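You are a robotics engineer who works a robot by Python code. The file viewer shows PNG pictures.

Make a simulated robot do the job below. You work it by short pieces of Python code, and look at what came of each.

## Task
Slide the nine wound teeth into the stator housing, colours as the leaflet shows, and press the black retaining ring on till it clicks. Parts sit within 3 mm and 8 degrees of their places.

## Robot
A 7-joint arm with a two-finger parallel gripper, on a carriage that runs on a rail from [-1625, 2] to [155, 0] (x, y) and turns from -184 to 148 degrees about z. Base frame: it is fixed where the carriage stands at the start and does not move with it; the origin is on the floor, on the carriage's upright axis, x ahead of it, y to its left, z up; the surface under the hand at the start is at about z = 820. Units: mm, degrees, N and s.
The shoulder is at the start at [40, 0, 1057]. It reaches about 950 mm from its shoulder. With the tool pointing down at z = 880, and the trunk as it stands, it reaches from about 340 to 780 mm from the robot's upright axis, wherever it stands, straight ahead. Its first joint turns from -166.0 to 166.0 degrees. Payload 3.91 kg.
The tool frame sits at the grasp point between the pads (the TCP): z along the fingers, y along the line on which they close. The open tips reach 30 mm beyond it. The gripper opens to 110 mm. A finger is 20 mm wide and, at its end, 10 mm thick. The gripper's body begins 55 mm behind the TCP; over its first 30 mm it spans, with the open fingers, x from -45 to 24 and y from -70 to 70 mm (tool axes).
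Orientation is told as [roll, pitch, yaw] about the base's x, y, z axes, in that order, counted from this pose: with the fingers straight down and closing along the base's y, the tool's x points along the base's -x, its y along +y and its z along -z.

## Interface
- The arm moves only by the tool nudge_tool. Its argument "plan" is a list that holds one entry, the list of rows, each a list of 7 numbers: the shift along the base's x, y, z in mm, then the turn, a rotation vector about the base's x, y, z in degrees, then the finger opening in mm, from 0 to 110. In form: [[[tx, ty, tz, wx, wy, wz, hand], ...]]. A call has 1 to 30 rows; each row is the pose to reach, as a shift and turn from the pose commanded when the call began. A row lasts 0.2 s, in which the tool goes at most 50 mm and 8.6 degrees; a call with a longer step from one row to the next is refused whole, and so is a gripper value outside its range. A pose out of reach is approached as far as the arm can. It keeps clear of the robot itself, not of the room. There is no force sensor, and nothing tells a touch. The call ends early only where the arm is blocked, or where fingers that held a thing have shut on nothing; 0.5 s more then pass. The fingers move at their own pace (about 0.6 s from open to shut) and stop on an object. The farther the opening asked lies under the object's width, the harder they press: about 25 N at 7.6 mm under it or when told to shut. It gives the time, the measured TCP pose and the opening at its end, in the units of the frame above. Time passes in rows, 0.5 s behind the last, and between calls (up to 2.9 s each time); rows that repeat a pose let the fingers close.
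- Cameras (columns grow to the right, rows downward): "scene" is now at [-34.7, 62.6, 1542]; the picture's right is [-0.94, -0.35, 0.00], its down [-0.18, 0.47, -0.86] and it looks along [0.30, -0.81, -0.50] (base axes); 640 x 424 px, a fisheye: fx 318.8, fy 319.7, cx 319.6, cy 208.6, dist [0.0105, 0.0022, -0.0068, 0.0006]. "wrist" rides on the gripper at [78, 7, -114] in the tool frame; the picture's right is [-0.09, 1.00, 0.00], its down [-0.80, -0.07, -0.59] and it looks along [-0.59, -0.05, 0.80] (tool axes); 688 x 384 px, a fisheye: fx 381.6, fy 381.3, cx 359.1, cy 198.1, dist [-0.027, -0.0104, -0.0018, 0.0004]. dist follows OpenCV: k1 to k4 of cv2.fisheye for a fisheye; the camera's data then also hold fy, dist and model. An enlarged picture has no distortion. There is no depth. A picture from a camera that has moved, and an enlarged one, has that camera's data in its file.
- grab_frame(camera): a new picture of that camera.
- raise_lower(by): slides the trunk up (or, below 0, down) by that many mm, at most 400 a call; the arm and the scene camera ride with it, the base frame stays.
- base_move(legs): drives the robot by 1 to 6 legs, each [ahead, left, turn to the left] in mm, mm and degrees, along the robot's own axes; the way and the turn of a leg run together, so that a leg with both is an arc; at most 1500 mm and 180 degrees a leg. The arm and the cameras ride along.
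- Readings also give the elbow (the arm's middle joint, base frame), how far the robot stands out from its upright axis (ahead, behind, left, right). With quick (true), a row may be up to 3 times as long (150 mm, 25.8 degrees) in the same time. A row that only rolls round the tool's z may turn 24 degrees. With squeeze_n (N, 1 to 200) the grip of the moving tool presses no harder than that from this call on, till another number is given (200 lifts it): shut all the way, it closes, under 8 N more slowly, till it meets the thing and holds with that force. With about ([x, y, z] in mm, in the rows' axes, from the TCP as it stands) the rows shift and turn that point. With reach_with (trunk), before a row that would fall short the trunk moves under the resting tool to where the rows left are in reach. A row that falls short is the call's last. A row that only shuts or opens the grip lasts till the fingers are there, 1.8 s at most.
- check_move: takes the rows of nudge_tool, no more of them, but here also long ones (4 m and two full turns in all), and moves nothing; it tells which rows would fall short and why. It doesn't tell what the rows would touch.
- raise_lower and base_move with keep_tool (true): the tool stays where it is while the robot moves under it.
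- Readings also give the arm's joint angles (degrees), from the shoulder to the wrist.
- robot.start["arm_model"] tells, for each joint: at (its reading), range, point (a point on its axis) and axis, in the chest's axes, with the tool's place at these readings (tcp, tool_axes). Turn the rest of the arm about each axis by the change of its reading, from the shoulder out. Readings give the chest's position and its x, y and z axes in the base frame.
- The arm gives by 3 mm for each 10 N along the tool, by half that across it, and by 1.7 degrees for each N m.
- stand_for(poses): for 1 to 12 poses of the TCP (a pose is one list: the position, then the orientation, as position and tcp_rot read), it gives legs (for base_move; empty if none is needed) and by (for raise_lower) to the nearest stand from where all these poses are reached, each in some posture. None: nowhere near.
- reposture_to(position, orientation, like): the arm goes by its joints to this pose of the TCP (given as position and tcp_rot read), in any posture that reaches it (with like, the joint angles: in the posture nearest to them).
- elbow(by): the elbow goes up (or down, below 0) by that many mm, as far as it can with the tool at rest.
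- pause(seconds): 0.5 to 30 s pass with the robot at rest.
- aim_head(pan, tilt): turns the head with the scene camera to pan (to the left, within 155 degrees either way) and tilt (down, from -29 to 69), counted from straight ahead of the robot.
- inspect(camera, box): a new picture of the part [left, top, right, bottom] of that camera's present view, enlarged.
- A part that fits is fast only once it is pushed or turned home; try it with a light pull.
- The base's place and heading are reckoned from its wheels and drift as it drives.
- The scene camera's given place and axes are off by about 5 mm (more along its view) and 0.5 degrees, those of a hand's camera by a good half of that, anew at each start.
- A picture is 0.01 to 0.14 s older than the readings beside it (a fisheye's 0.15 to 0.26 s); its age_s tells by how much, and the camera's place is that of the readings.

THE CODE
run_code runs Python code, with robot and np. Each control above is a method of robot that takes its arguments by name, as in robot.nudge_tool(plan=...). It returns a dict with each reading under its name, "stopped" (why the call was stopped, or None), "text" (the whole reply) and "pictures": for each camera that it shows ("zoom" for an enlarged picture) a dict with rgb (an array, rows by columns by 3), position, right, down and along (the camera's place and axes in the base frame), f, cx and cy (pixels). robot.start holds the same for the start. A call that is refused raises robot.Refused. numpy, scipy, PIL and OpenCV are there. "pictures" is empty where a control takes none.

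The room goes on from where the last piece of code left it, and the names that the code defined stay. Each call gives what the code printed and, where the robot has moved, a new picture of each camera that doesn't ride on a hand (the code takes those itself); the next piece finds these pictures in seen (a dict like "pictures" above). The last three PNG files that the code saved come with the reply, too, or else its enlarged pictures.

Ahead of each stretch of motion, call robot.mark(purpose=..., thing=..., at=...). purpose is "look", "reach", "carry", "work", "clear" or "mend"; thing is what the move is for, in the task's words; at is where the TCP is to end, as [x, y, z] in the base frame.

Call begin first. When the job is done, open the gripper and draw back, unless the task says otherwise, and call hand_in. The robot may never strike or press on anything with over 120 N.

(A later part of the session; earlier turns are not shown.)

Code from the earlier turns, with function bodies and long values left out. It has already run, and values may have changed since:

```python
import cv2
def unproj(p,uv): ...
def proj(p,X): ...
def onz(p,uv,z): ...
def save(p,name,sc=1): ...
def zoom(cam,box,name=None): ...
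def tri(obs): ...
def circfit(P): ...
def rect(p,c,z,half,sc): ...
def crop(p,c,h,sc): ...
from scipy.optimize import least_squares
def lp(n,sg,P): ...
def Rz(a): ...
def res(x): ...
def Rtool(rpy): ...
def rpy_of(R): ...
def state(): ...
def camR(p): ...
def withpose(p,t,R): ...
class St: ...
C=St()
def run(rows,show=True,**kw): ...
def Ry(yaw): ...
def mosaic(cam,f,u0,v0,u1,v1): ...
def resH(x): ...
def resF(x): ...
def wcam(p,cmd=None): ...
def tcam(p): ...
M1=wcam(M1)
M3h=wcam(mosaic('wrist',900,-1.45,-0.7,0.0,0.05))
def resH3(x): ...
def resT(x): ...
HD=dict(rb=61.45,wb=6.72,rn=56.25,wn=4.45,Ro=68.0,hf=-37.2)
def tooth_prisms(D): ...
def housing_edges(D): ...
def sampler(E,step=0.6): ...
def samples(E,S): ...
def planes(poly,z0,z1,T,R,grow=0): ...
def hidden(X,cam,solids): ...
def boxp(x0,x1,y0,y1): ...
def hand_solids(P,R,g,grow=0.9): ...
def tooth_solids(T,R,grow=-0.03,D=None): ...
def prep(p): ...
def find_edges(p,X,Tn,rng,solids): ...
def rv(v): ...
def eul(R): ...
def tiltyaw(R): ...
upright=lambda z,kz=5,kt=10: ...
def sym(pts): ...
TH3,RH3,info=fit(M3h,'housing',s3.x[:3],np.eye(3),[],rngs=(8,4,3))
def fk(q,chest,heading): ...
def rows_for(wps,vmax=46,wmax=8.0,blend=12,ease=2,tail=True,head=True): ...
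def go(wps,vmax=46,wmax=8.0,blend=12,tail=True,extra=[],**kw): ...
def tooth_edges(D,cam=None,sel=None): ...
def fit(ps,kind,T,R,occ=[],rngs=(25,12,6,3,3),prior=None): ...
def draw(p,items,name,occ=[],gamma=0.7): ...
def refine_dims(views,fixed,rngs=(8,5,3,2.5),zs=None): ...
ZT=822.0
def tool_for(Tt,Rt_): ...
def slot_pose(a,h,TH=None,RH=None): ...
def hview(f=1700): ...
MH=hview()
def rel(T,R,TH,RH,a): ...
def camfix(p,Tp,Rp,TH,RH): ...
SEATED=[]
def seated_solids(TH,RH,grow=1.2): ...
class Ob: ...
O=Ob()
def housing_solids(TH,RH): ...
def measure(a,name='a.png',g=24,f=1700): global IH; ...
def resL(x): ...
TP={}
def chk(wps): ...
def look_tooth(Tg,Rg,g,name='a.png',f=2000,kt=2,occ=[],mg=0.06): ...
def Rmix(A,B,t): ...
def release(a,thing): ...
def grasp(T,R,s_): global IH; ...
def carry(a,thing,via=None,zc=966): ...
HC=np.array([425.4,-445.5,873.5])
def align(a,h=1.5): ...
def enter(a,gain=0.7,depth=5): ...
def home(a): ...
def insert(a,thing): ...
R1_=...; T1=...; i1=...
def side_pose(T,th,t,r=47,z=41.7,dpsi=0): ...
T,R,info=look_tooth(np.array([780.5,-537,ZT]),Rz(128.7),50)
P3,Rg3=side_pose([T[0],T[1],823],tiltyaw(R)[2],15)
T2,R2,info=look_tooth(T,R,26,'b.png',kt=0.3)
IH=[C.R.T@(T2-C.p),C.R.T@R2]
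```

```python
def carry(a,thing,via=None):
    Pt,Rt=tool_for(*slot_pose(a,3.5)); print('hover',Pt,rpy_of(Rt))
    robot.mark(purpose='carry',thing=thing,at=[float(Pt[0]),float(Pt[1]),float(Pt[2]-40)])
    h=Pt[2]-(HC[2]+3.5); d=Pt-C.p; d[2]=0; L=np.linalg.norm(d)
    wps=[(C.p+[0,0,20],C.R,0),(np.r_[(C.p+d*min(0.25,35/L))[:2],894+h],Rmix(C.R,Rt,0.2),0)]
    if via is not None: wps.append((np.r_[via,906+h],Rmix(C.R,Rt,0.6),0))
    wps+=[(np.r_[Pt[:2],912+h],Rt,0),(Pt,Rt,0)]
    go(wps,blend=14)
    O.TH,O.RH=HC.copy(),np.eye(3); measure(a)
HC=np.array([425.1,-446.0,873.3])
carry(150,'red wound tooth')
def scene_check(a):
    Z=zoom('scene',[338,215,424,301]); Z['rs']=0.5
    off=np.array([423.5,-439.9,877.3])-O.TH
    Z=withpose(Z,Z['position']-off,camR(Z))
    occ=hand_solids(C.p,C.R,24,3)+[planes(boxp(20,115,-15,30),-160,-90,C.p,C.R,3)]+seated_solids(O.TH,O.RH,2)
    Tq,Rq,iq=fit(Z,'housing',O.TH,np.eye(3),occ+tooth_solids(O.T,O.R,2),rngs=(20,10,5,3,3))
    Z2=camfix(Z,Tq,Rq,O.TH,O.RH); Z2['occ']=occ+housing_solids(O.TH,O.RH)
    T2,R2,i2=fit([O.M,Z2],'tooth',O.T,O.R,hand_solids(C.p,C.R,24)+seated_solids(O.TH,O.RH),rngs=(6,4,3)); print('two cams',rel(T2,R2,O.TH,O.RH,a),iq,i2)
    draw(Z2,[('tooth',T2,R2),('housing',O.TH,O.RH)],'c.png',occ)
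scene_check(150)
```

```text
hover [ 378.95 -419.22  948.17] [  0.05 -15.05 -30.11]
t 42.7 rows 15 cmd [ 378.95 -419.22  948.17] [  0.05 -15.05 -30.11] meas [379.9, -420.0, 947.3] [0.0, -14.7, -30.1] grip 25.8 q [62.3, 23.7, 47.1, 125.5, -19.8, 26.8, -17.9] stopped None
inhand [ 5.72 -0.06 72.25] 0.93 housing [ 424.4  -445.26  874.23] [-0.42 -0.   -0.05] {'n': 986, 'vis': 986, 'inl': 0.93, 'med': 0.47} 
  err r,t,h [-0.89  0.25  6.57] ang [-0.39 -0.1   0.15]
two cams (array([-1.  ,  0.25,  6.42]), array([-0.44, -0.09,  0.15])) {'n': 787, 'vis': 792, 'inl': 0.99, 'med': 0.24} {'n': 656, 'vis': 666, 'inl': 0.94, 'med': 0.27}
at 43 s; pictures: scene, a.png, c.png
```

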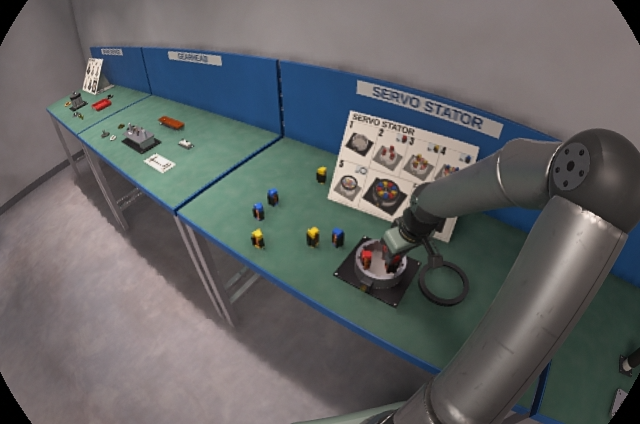

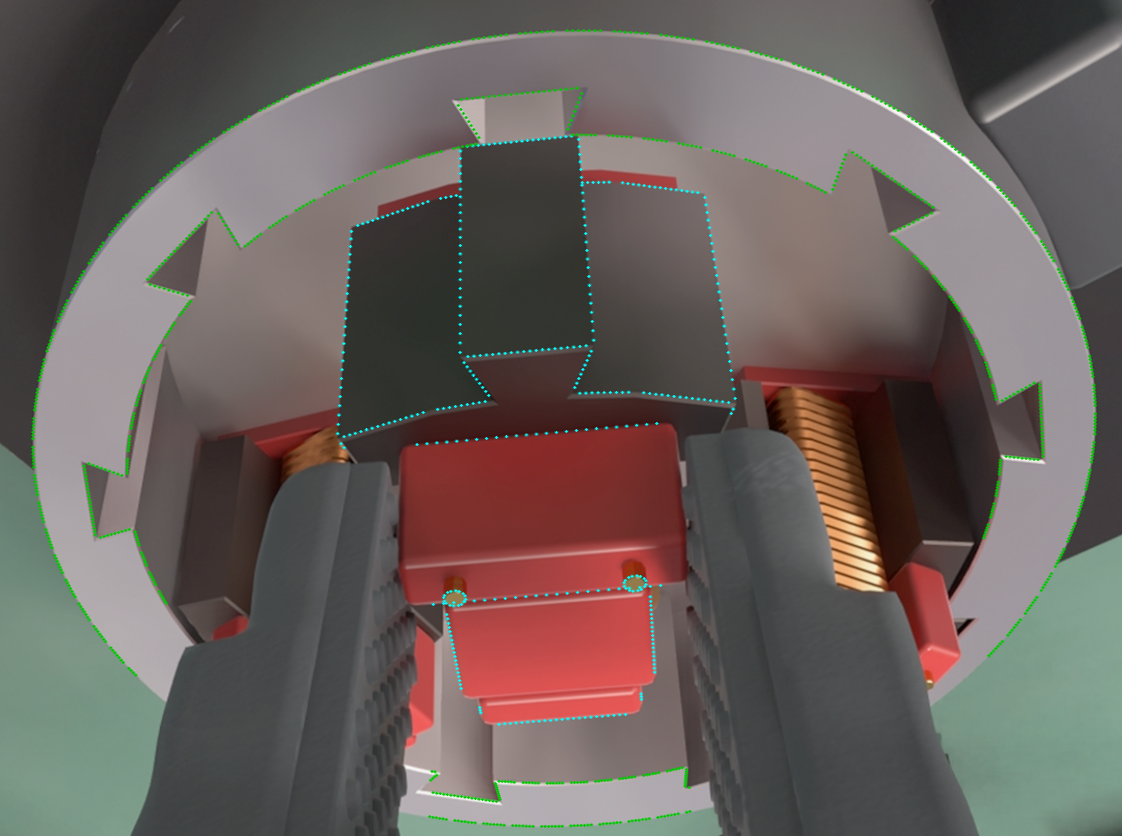

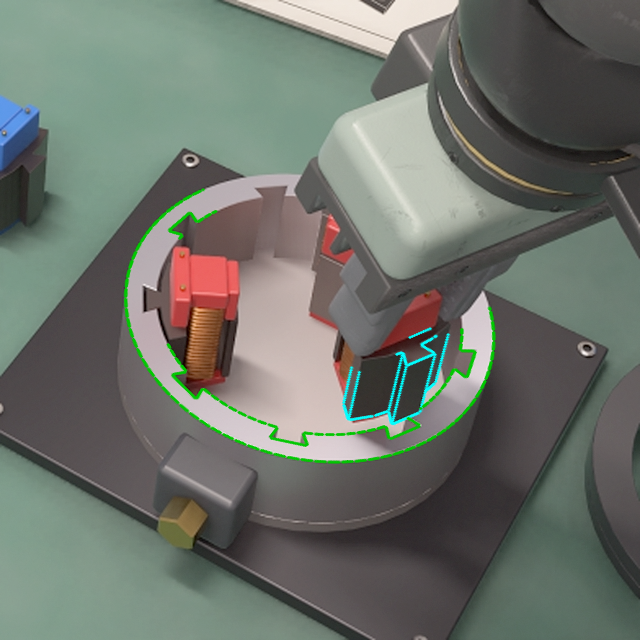

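```python
print(insert(150,'red wound tooth'))
```

```text
t 43.6 rows 4 cmd [ 378.19 -418.56  942.47] [  0.11 -15.25 -30.27] meas [378.7, -418.8, 942.5] [0.3, -15.3, -30.2] grip 25.8 q [62.4, 24.2, 46.9, 126.0, -19.9, 25.4, -18.2] stopped None
inhand [ 5.73 -0.08 72.3 ] 0.93 housing [ 423.98 -445.51  873.89] [ 0.06 -0.04 -0.24] {'n': 950, 'vis': 952, 'inl': 0.95, 'med': 0.46} 
  err r,t,h [-0.35 -0.22  0.69] ang [0.2  0.13 0.14]
t 44.8 rows 4 cmd [ 377.96 -418.6   936.78] [  0.11 -15.25 -30.27] meas [378.7, -418.3, 933.8] [0.2, -15.5, -30.3] grip 25.8 q [61.4, 24.8, 45.6, 126.5, -20.8, 24.1, -17.5] stopped None
inhand [ 5.66 -0.06 72.27] 0.92 housing [ 424.59 -445.82  874.51] [ 0.21 -0.06 -0.24] {'n': 897, 'vis': 898, 'inl': 0.93, 'med': 0.45} 
  err r,t,h [ 0.43 -0.04 -5.75] ang [0.45 0.21 0.18]
t 46.1 rows 6 cmd [ 377.96 -418.6   904.52] [  0.11 -15.25 -30.27] meas [379.2, -419.2, 907.6] [0.1, -15.4, -30.3] grip 25.8 q [56.7, 27.6, 40.3, 127.1, -24.3, 20.2, -14.9] stopped None
inhand [ 6.4   0.62 72.  ] 0.87 housing [ 423.97 -446.09  869.94] [-0.   -0.04 -0.29] {'n': 695, 'vis': 696, 'inl': 0.92, 'med': 0.51} 
  err r,t,h [  0.79  -1.11 -32.91] ang [-0.54  0.87  0.31]
True
at 46 s; pictures: scene, a.png, b.png
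```

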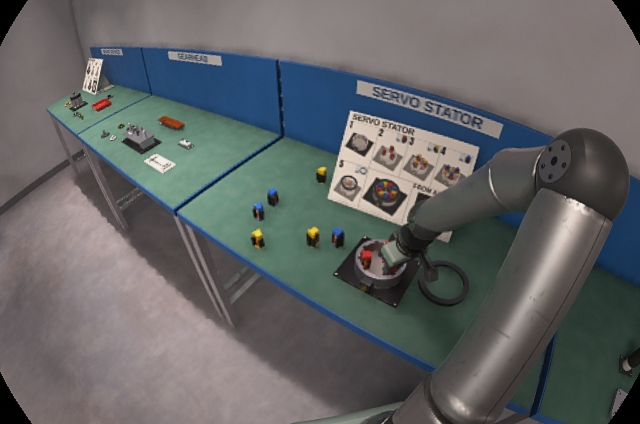

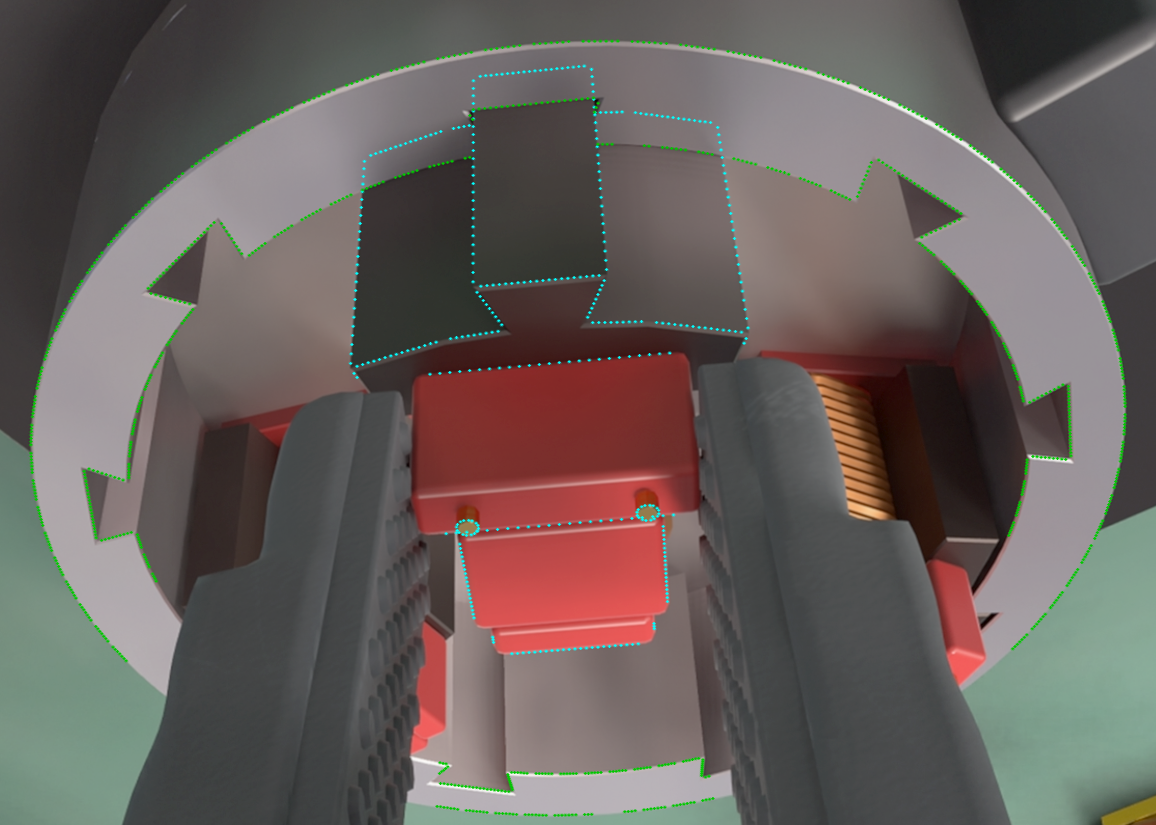

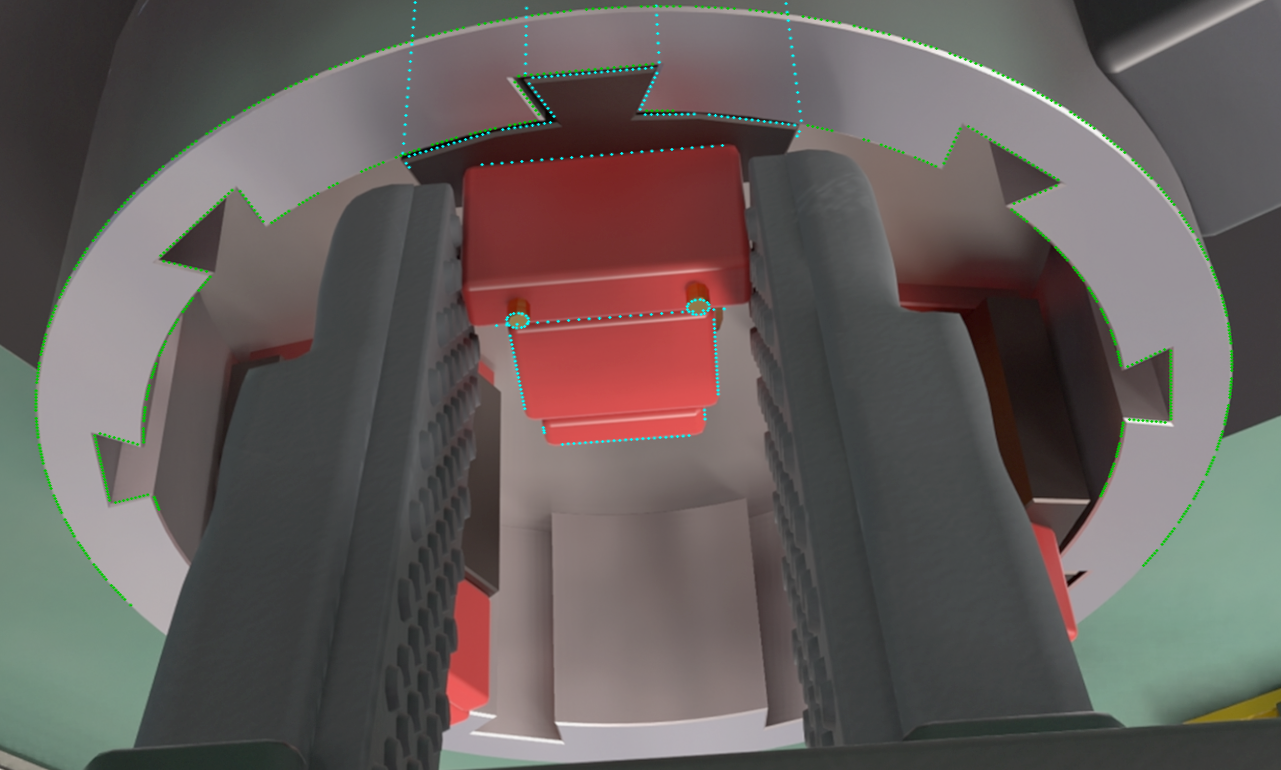

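```python
def reach(k,s_,thing,dxy=(-1,0.5)):
    x,y,th=TP[k]; x+=dxy[0];y+=dxy[1]
    robot.mark(purpose='reach',thing=thing,at=[float(x),float(y),891])
    Rg=Ry(th-90*s_); d=np.array([x,y])-C.p[:2]; d=d/np.linalg.norm(d)*20
    go([(C.p+[*d,10],Rmix(C.R,Rg,0.08),42),((x,y,934),Rg,46),((x,y,915),Rg,46)],blend=20)
    return look_tooth(np.array([x,y,ZT]),Rz(th),46)
release(150,'red wound tooth')
T,R,info=reach('Y1',1,'yellow wound tooth')
def seat_check(name='c.png'):
    Z=zoom('scene',[338,215,424,301]); Z['rs']=0.5
    Z=withpose(Z,Z['position']-(np.array([423.5,-439.9,877.3])-HC),camR(Z))
    occ=hand_solids(C.p,C.R,C.g,3)+[planes(boxp(20,115,-15,30),-160,-90,C.p,C.R,3)]
    Tq,Rq,iq=fit(Z,'housing',HC,np.eye(3),occ+seated_solids(HC,np.eye(3),2),rngs=(20,10,5,3,3)); print(Tq,iq)
    its=[]
    if iq['inl']>0.8:
        for a in SEATED:
            o=occ+housing_solids(Tq,Rq)+[s_ for b in SEATED if b!=a for s_ in tooth_solids(*slot_pose(b,-36.5,Tq,Rq),1)]
            T0,R0_=slot_pose(a,-36.5,Tq,Rq)
            T1,R1_,i1=fit(Z,'tooth',T0,R0_,o,rngs=(16,8,4,3),prior=lambda T,R:list(6*(T+R@[18,0,37]-T0-R0_@[18,0,37])[:2])); print(a,rel(T1,R1_,Tq,Rq,a),i1); its.append(('tooth',T1,R1_))
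    save(Z,name)
seat_check()
```

```text
t 47.5 rows 4 cmd [ 377.96 -418.6   932.  ] [  0.11 -15.25 -30.27] meas [377.8, -420.9, 932.6] [0.1, -15.4, -30.7] grip 39.7 q [60.3, 25.1, 44.4, 126.3, -20.9, 23.7, -17.2] stopped None
t 50.0 rows 11 cmd [ 629.77 -427.15  915.  ] [ -0.    0.  -15.2] meas [631.2, -428.9, 916.4] [0.1, -0.1, -15.3] grip 45.6 q [18.6, 49.4, 36.3, 82.6, -31.7, 58.5, -5.3] stopped None
tooth [ 628.88 -427.28  821.41] [-0.14  0.16 74.58] {'n': 475, 'vis': 482, 'inl': 0.95, 'med': 0.31} cap top in tool [ 0.99 -0.25 40.39]
[ 425.13 -445.86  873.41] {'n': 780, 'vis': 1078, 'inl': 0.72, 'med': 0.2}
at 50 s; pictures: scene, a.png, c.png
```

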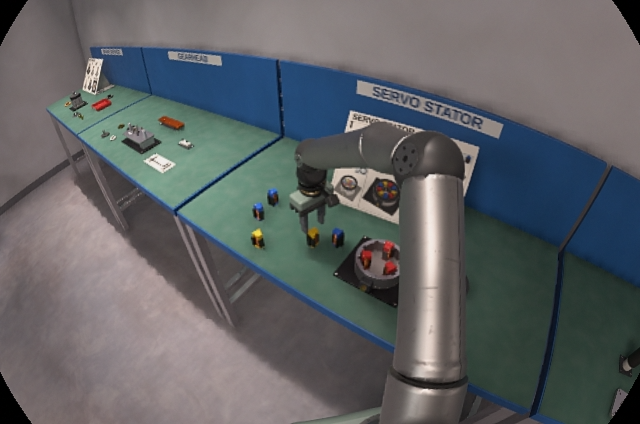

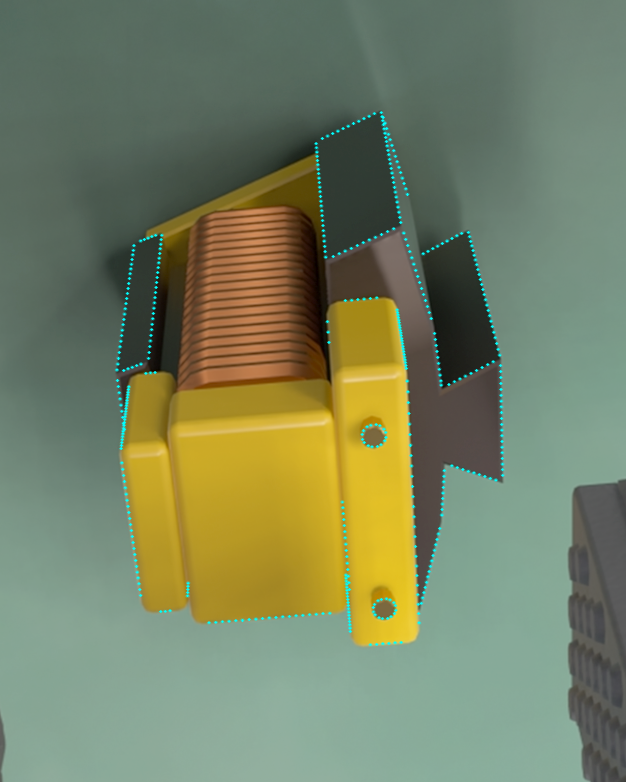

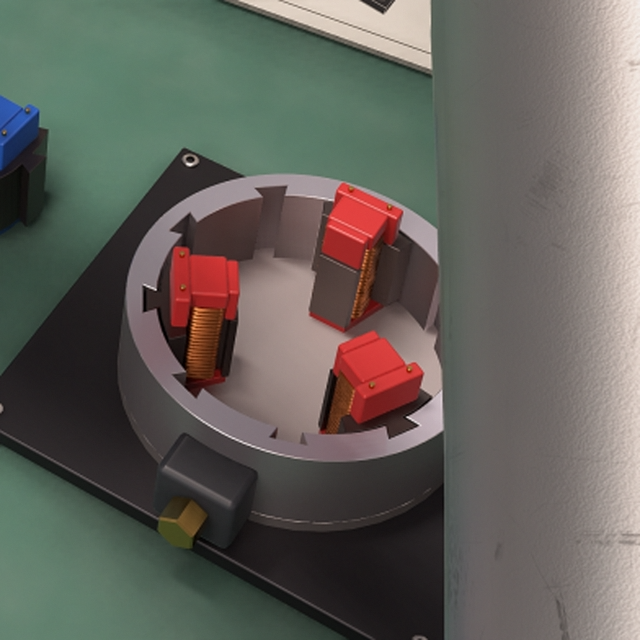

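```python
def grasp(T,R,s_,dv=0):
    global IH
    th=tiltyaw(R)[2]; Rg=Ry(th-90*s_); c=T+R@[0,dv,47]
    r=go([((c[0],c[1],906),Rg,42),((c[0],c[1],ZT+69.5),Rg,34)],blend=4,vmax=12,extra=[0])
    T2,R2,info=look_tooth(np.array([T[0],T[1],ZT]),R,24,'b.png',kt=0.3)
    IH=[C.R.T@(T2-C.p),C.R.T@R2]; print('finger centre in tooth frame',R2.T@(C.p+C.R@[0,0,24]-T2))
    assert 21<r['grip_width']<26.5 and info['inl']>0.75
HC=np.array([424.8,-446.0,873.3])
grasp(T,R,1,1.0)
carry(70,'yellow wound tooth')
```

```text
t 51.4 rows 5 cmd [ 627.8  -426.88  891.5 ] [  0.     0.   -15.42] meas [629.0, -429.5, 892.5] [0.0, 0.0, -15.6] grip 23.7 q [18.2, 50.9, 35.0, 83.4, -32.5, 56.0, -4.5] stopped None
tooth [ 628.92 -427.11  821.16] [-0.25 -0.16 74.83] {'n': 298, 'vis': 310, 'inl': 0.93, 'med': 0.19} cap top in tool [-0.95 -0.13 17.14]
finger centre in tooth frame [ 0.11  0.97 46.35]
hover [ 437.72 -407.92  947.15] [ -0.22   0.2  -20.26]
t 53.8 rows 11 cmd [ 437.72 -407.92  947.15] [ -0.22   0.2  -20.26] meas [439.6, -408.7, 946.9] [-0.2, 0.5, -20.4] grip 23.7 q [41.5, 28.8, 38.7, 113.3, -25.1, 46.5, -13.6] stopped None
inhand [-1.19  0.08 70.47] 0.94 housing [ 425.37 -445.99  873.01] [-0.05 -0.24 -0.07] {'n': 665, 'vis': 714, 'inl': 0.76, 'med': 0.46} 
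  err r,t,h [-0.17  0.56  6.92] ang [0.22 0.06 0.1 ]
at 54 s; pictures: scene, b.png, a.png
```

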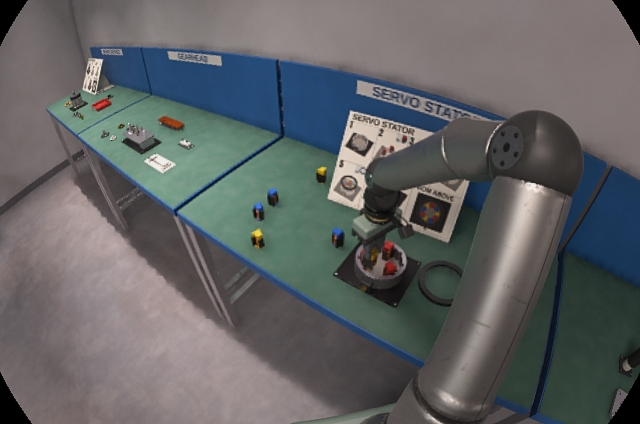

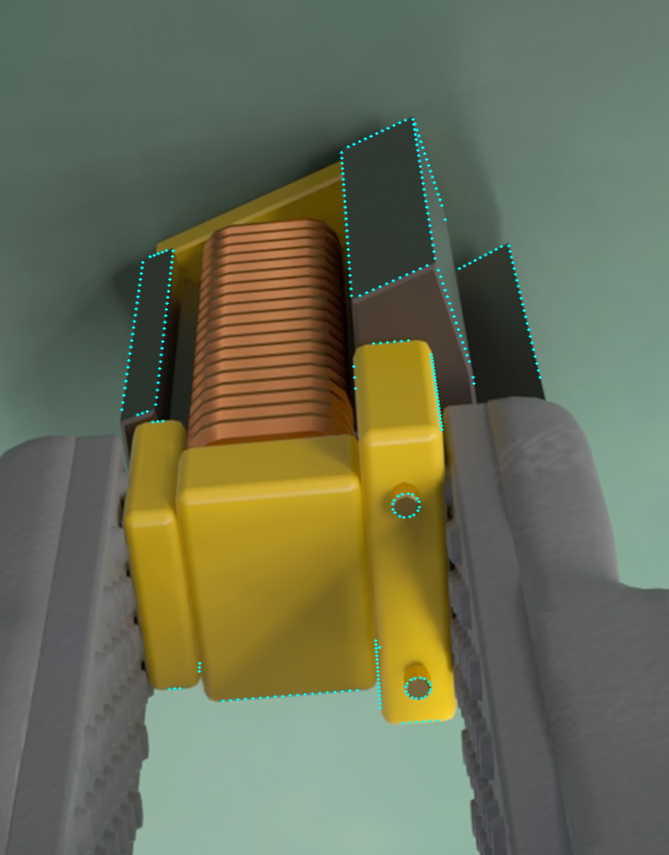

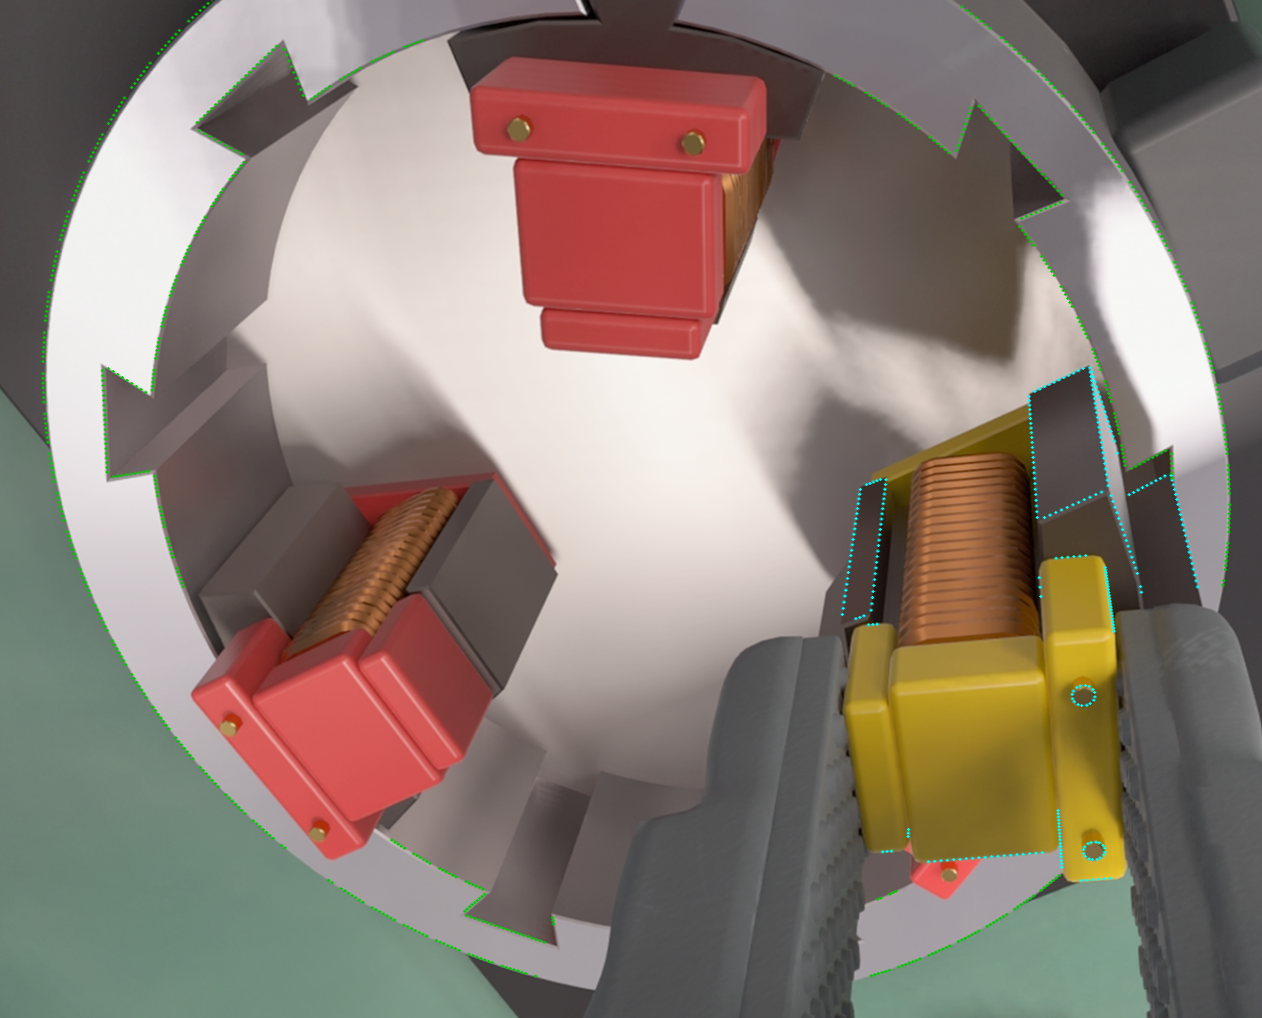

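```python
def soft(M):
    q=dict(M); k=0.5
    q['rgb']=cv2.resize(M['rgb'][:M['rgb'].shape[0]//2*2,:M['rgb'].shape[1]//2*2],None,fx=k,fy=k,interpolation=cv2.INTER_AREA); q.pop('L',None)
    q['f']=M['f']*k;q['cx']=(M['cx']+0.5)*k-0.5;q['cy']=(M['cy']+0.5)*k-0.5
    return q
occ=hand_solids(C.p,C.R,24)+tooth_solids(O.T,O.R,0.8)+seated_solids(O.TH,O.RH)
Ms=soft(O.M)
TH,RH,ih=fit(Ms,'housing',O.TH,O.RH,occ,rngs=(15,10,8,6,6)); print(TH,tiltyaw(RH),ih,rel(O.T,O.R,TH,RH,70))
hv=[[Ms,TH,RH,occ],[soft(M1),np.array([426.25,-445.95,873.54]),np.eye(3),hand_solids(*M1['cmd'],56)],[soft(MH),np.array([425.37,-444.86,873.53]),np.eye(3),hand_solids(*MH['cmd'],24)+tooth_solids(*slot_pose(270,4),2.5)],[M3h,TH3,RH3,[]]]
for v in hv: v[1],v[2],_=fit(v[0],'housing',v[1],v[2],v[3],rngs=(10,6,6))
hk=['rb','wb','rn','wn','Ro']; S_=sampler(housing_edges(HD)); X,Tn,w=samples(housing_edges(HD),S_)
ob=[find_edges(v[0],v[1]+X@v[2].T,Tn@v[2].T,5,v[3]) for v in hv]
def fh(x):
    D={**HD,**dict(zip(hk,x[:5]))}; X=samples(housing_edges(D),S_)[0]
    out=[(((proj(v[0],v[1]+x[5+6*i:8+6*i]+X@(rv(x[8+6*i:11+6*i])@v[2]).T)-o[1])*o[2]).sum(1)*w*o[3])[o[0]] for i,(v,o) in enumerate(zip(hv,ob))]
    return np.r_[np.concatenate(out),300*(D['Ro']+np.hypot(D['rn'],D['wn'])-124.5)]
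sh=least_squares(fh,np.r_[[HD[k] for k in hk],np.zeros(24)],loss='soft_l1',f_scale=1.0,max_nfev=15); print(sh.x[:5],np.std(sh.fun))
HD.update(zip(hk,sh.x[:5]))
TH,RH,ih=fit(Ms,'housing',TH,RH,occ,rngs=(8,6,6)); print(TH,tiltyaw(RH),ih,rel(O.T,O.R,TH,RH,70))
for a in (150,270):
    T1,R1_,i1=fit(O.M,'tooth',*slot_pose(a,-36.5,TH,RH),hand_solids(C.p,C.R,24)+housing_solids(TH,RH),rngs=(16,8,4,3)); print(a,rel(T1,R1_,TH,RH,a),i1)
O.TH,O.RH=TH,RH; O.e,O.ang=rel(O.T,O.R,TH,RH,70)
scene_check(70)
```

```text
[ 425.48 -446.01  872.83] [-0.12 -0.12 -0.01] {'n': 704, 'vis': 704, 'inl': 0.95, 'med': 0.42} (array([-0.2 ,  0.6 ,  7.19]), array([ 0.13, -0.04,  0.04]))
[61.49  6.78 56.37  4.43 67.95] 0.47994772023702265
[ 425.52 -446.03  872.79] [-0.1  -0.11 -0.02] {'n': 708, 'vis': 708, 'inl': 0.99, 'med': 0.42} (array([-0.2 ,  0.66,  7.25]), array([ 0.11, -0.03,  0.04]))
150 (array([  0.  ,  -0.34, -33.88]), array([ 0.16, -0.25,  0.12])) {'n': 347, 'vis': 348, 'inl': 0.92, 'med': 0.36}
270 (array([ -0.55,   0.19, -33.81]), array([-0.09, -0.04, -0.29])) {'n': 442, 'vis': 465, 'inl': 0.94, 'med': 0.28}
two cams (array([-0.21,  0.61,  7.17]), array([ 0.15, -0.04,  0.05])) {'n': 550, 'vis': 561, 'inl': 0.98, 'med': 0.22} {'n': 616, 'vis': 623, 'inl': 0.94, 'med': 0.39}
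at 54 s; pictures: c.png
```

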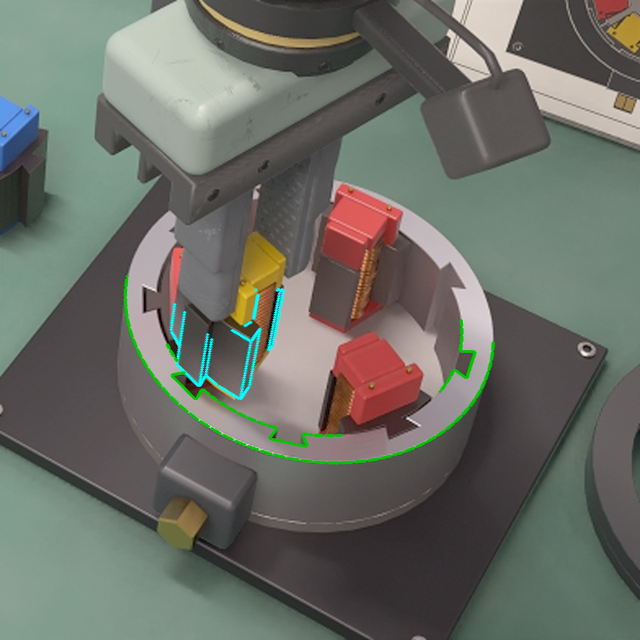

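```python
def measure(a,name='a.png',g=24,f=1700):
    global IH
    M=hview(f); Ms=soft(M); hs=hand_solids(C.p,C.R,g)
    T,R,it=fit(M,'tooth',C.p+C.R@IH[0],C.R@IH[1],hs+seated_solids(O.TH,O.RH)+housing_solids(O.TH,O.RH),rngs=(16,8,4,3,3))
    occ=hs+tooth_solids(T,R,0.8); best=None
    for dz in (0,-3,-6,-10):
        TH,RH,ih=fit(Ms,'housing',[*O.TH[:2],873.3+dz],O.RH,occ+seated_solids(O.TH,O.RH,2.5),rngs=(22,14,8),prior=upright(873.3+dz,1,3))
        TH,RH,ih=fit(Ms,'housing',TH,RH,occ+seated_solids(TH,RH),rngs=(10,7,6,6))
        if best is None or ih['inl']>best[2]['inl']: best=(TH,RH,ih)
        if ih['inl']>0.88: break
    TH,RH,ih=best
    IH=[C.R.T@(T-C.p),C.R.T@R]; O.T,O.R,O.TH,O.RH,O.M,O.it,O.ih=T,R,TH,RH,M,it,ih
    O.e,O.ang=rel(T,R,TH,RH,a)
    print('inhand',IH[0],it['inl'],'housing',TH,tiltyaw(RH),ih,'\n  err r,t,h',O.e,'ang',O.ang)
    draw(M,[('tooth',T,R),('housing',TH,RH)],name,hs+seated_solids(TH,RH))
print(insert(70,'yellow wound tooth'))
```

```text
t 54.9 rows 4 cmd [ 438.33 -408.1   941.74] [ -0.16   0.19 -20.3 ] meas [438.7, -410.0, 942.3] [-0.2, 0.5, -20.4] grip 23.7 q [41.1, 29.3, 38.2, 113.5, -25.6, 45.8, -13.2] stopped None
inhand [-1.2   0.07 70.58] 0.93 housing [ 425.44 -446.18  873.17] [-0.15 -0.06 -0.08] {'n': 682, 'vis': 682, 'inl': 1.0, 'med': 0.44} 
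  err r,t,h [0.06 0.03 1.41] ang [ 0.01 -0.1   0.09]
t 55.9 rows 4 cmd [ 438.31 -408.21  935.33] [ -0.16   0.19 -20.3 ] meas [439.3, -408.9, 936.6] [-0.2, 0.5, -20.4] grip 23.7 q [40.6, 30.0, 37.7, 113.7, -26.1, 45.1, -12.7] stopped None
inhand [-1.15  0.09 70.5 ] 0.97 housing [ 424.82 -446.29  871.63] [-0.26 -0.27 -0.  ] {'n': 692, 'vis': 692, 'inl': 1.0, 'med': 0.42} 
  err r,t,h [ 0.26 -0.56 -3.61] ang [ 0.21 -0.16 -0.02]
t 57.2 rows 6 cmd [ 438.31 -408.21  903.8 ] [ -0.16   0.19 -20.3 ] meas [439.3, -410.4, 906.1] [-0.1, 0.5, -20.4] grip 23.7 q [39.8, 33.4, 36.7, 114.3, -29.8, 42.2, -9.8] stopped None
inhand [-1.01  0.14 70.03] 0.97 housing [ 425.52 -445.88  870.49] [-0.27 -0.1  -0.1 ] {'n': 579, 'vis': 579, 'inl': 0.93, 'med': 0.62} 
  err r,t,h [ -0.41   0.33 -33.37] ang [ 0.05 -0.15  0.14]
True
at 57 s; pictures: scene, a.png, b.png
```

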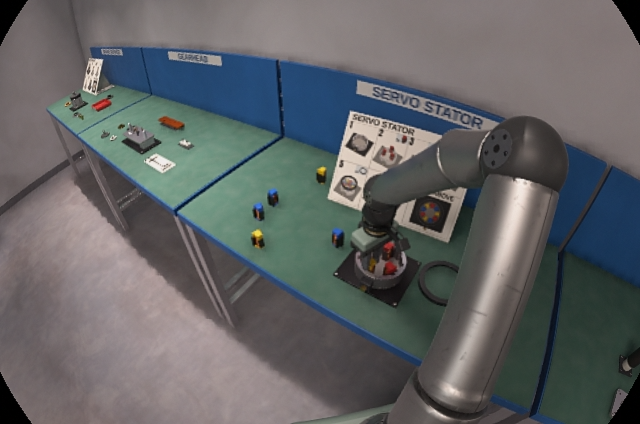

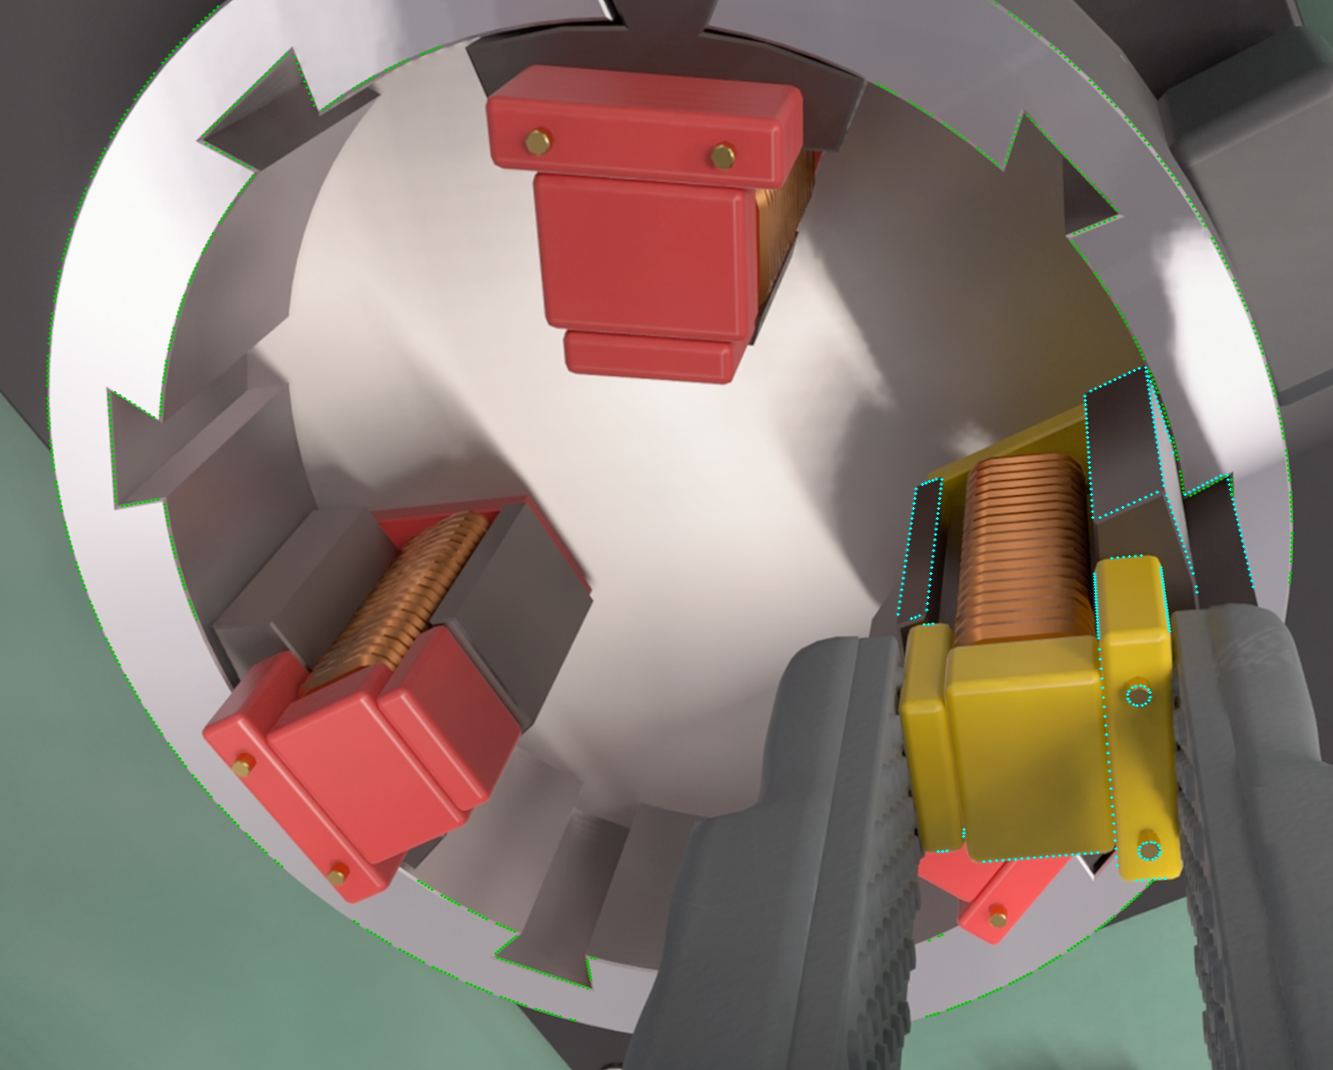

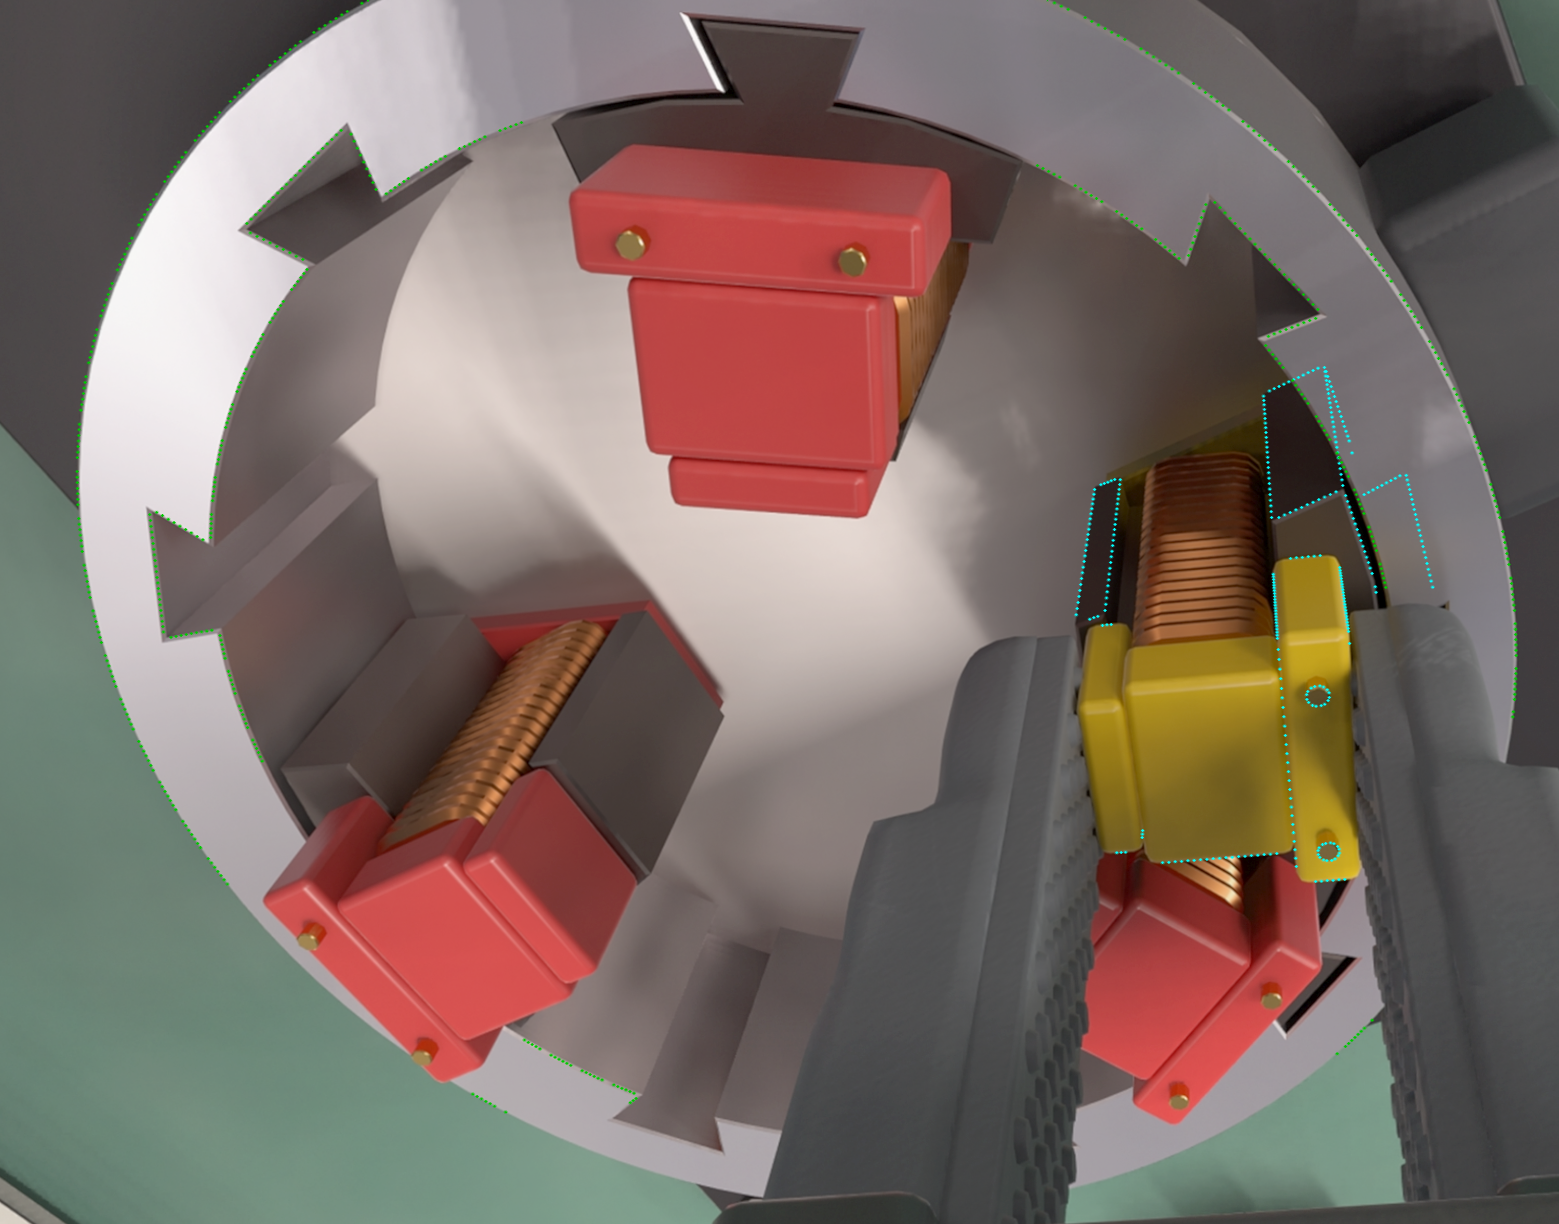

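```python
HC=np.array([425.2,-446.0,873.2])
release(70,'yellow wound tooth')
T,R,info=reach('Y2',1,'yellow wound tooth')
if info['inl']>0.85 and np.hypot(*(T-C.p)[:2])<6:
    grasp(T,R,1,1.0)
    carry(310,'yellow wound tooth')
```

```text
t 58.4 rows 4 cmd [ 438.31 -408.21  932.  ] [ -0.16   0.19 -20.3 ] meas [437.8, -408.9, 931.4] [-0.4, 0.0, -20.4] grip 39.5 q [41.3, 30.6, 38.4, 114.0, -27.4, 44.3, -11.7] stopped None
t 62.0 rows 16 cmd [ 754.47 -327.49  915.  ] [   0.      0.   -103.69] meas [754.3, -327.9, 916.2] [0.3, -0.2, -103.8] grip 45.5 q [-8.9, 51.6, 16.2, 69.8, -14.7, 60.3, 84.9] stopped None
tooth [ 752.29 -329.92  822.55] [  0.14  -0.01 -14.05] {'n': 481, 'vis': 482, 'inl': 0.95, 'med': 0.29} cap top in tool [-2.86 -1.42 39.25]
t 63.4 rows 5 cmd [ 752.65 -328.96  891.5 ] [   0.      0.   -104.05] meas [752.5, -330.0, 892.3] [-0.1, -0.1, -104.3] grip 23.4 q [-8.1, 53.5, 17.3, 70.4, -16.4, 58.5, 86.2] stopped None
tooth [ 752.53 -329.27  822.46] [ -0.11   0.04 -14.18] {'n': 322, 'vis': 323, 'inl': 0.98, 'med': 0.23} cap top in tool [-0.31 -0.15 15.84]
finger centre in tooth frame [ 0.13  0.31 45.04]
hover [ 451.26 -476.58  945.74] [  -0.12    0.01 -139.87]
t 66.5 rows 14 cmd [ 451.26 -476.58  945.74] [  -0.12    0.01 -139.87] meas [451.1, -476.2, 946.6] [-0.1, -0.2, -139.9] grip 23.5 q [18.7, 31.6, 7.2, 100.2, -5.4, 48.6, 85.4] stopped None
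inhand [-0.33 -0.02 69.17] 0.91 housing [ 423.66 -446.71  873.12] [ 0.06  0.1  -0.19] {'n': 604, 'vis': 604, 'inl': 1.0, 'med': 0.26} 
  err r,t,h [0.46 1.8  6.93] ang [-0.   -0.16  0.15]
at 66 s; pictures: scene, b.png, a.png
```

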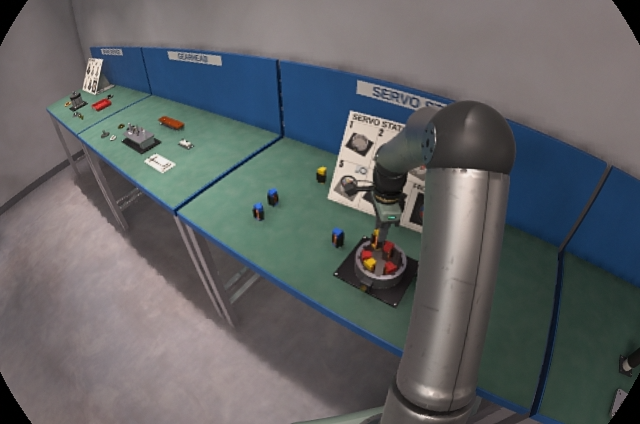

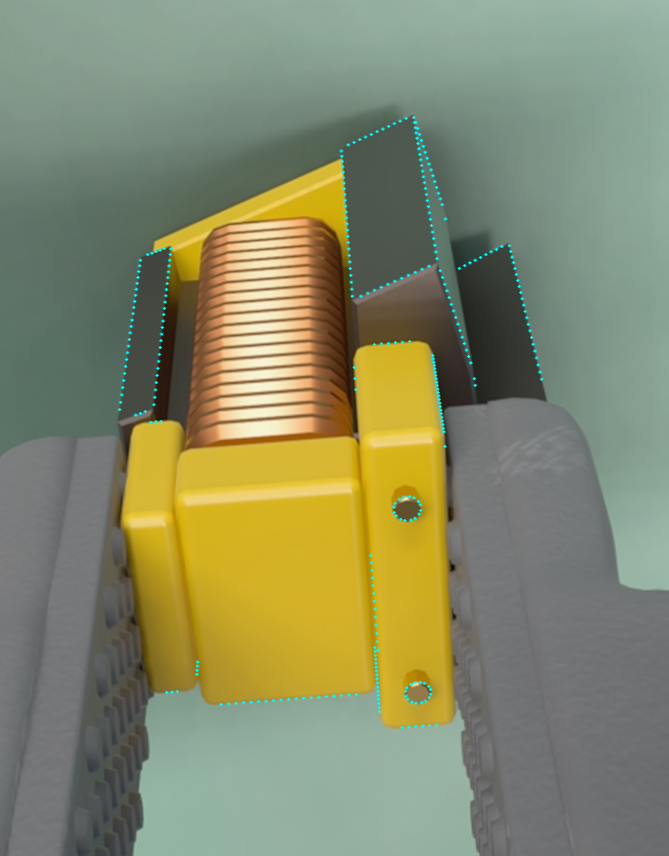

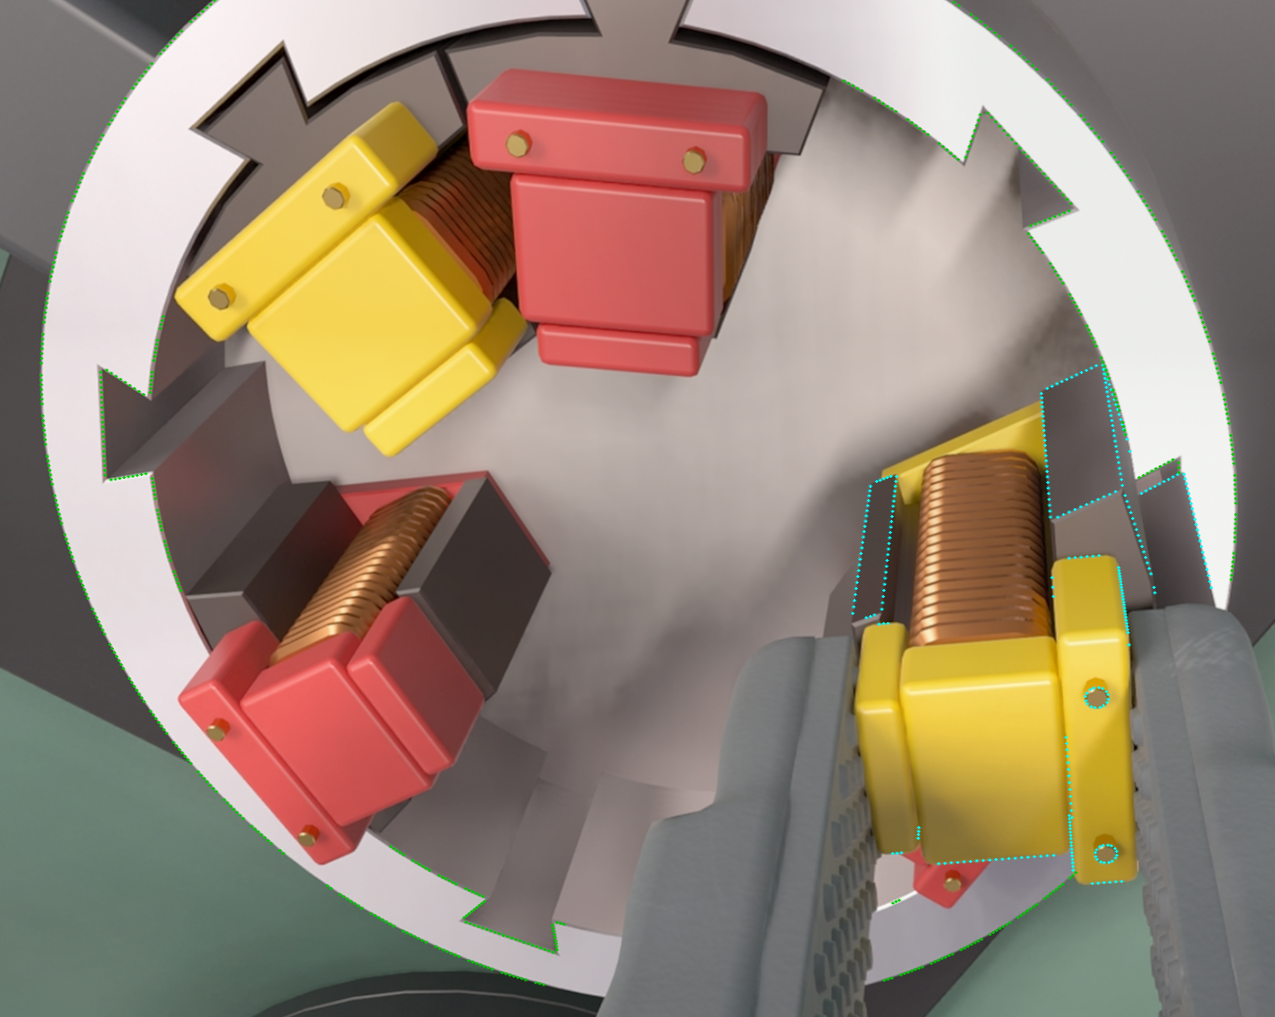

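```python
print(insert(310,'yellow wound tooth'))
```

```text
t 67.5 rows 4 cmd [ 449.63 -477.22  940.37] [  -0.12   -0.07 -140.03] meas [449.7, -478.7, 939.6] [-0.1, -0.2, -139.9] grip 23.5 q [18.8, 32.2, 7.0, 100.3, -5.4, 47.9, 85.2] stopped None
inhand [-0.35 -0.04 69.12] 0.93 housing [ 422.73 -446.13  872.83] [ 0.1   0.14 -0.37] {'n': 595, 'vis': 595, 'inl': 1.0, 'med': 0.25} 
  err r,t,h [0.92 0.5  1.88] ang [ 0.05 -0.09  0.16]
t 68.4 rows 4 cmd [ 448.65 -476.67  940.24] [  -0.09   -0.11 -140.19] meas [448.3, -477.4, 939.2] [-0.3, -0.1, -140.5] grip 23.5 q [18.8, 32.0, 6.9, 100.7, -5.3, 47.7, 85.6] stopped None
inhand [-0.26 -0.01 68.99] 0.93 housing [ 423.39 -446.55  873.8 ] [ 0.15  0.15 -0.02] {'n': 609, 'vis': 609, 'inl': 1.0, 'med': 0.28} 
  err r,t,h [-0.81 -0.49  0.95] ang [-0.04 -0.11 -0.32]
t 69.4 rows 4 cmd [ 449.23 -476.83  934.29] [  -0.09   -0.11 -140.19] meas [449.4, -477.7, 935.0] [-0.3, 0.0, -140.5] grip 23.5 q [20.0, 32.6, 8.6, 100.7, -6.5, 47.3, 86.6] stopped None
inhand [-0.25 -0.02 68.96] 0.92 housing [ 423.4  -446.7   871.41] [0.16 0.21 0.  ] {'n': 609, 'vis': 609, 'inl': 1.0, 'med': 0.27} 
  err r,t,h [-0.46 -0.06 -2.63] ang [ 0.01 -0.16 -0.33]
t 70.8 rows 6 cmd [ 449.23 -476.83  902.16] [  -0.09   -0.11 -140.19] meas [449.7, -478.4, 905.5] [-0.2, -0.1, -140.4] grip 23.5 q [19.5, 35.4, 7.8, 101.4, -6.8, 43.8, 86.8] stopped None
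inhand [-0.22 -0.04 68.85] 0.9 housing [ 423.27 -445.92  869.9 ] [ 0.27  0.31 -0.01] {'n': 456, 'vis': 456, 'inl': 0.94, 'med': 0.48} 
  err r,t,h [  0.17  -0.21 -33.16] ang [ 0.07 -0.36 -0.35]
True
at 71 s; pictures: scene, a.png, b.png
```

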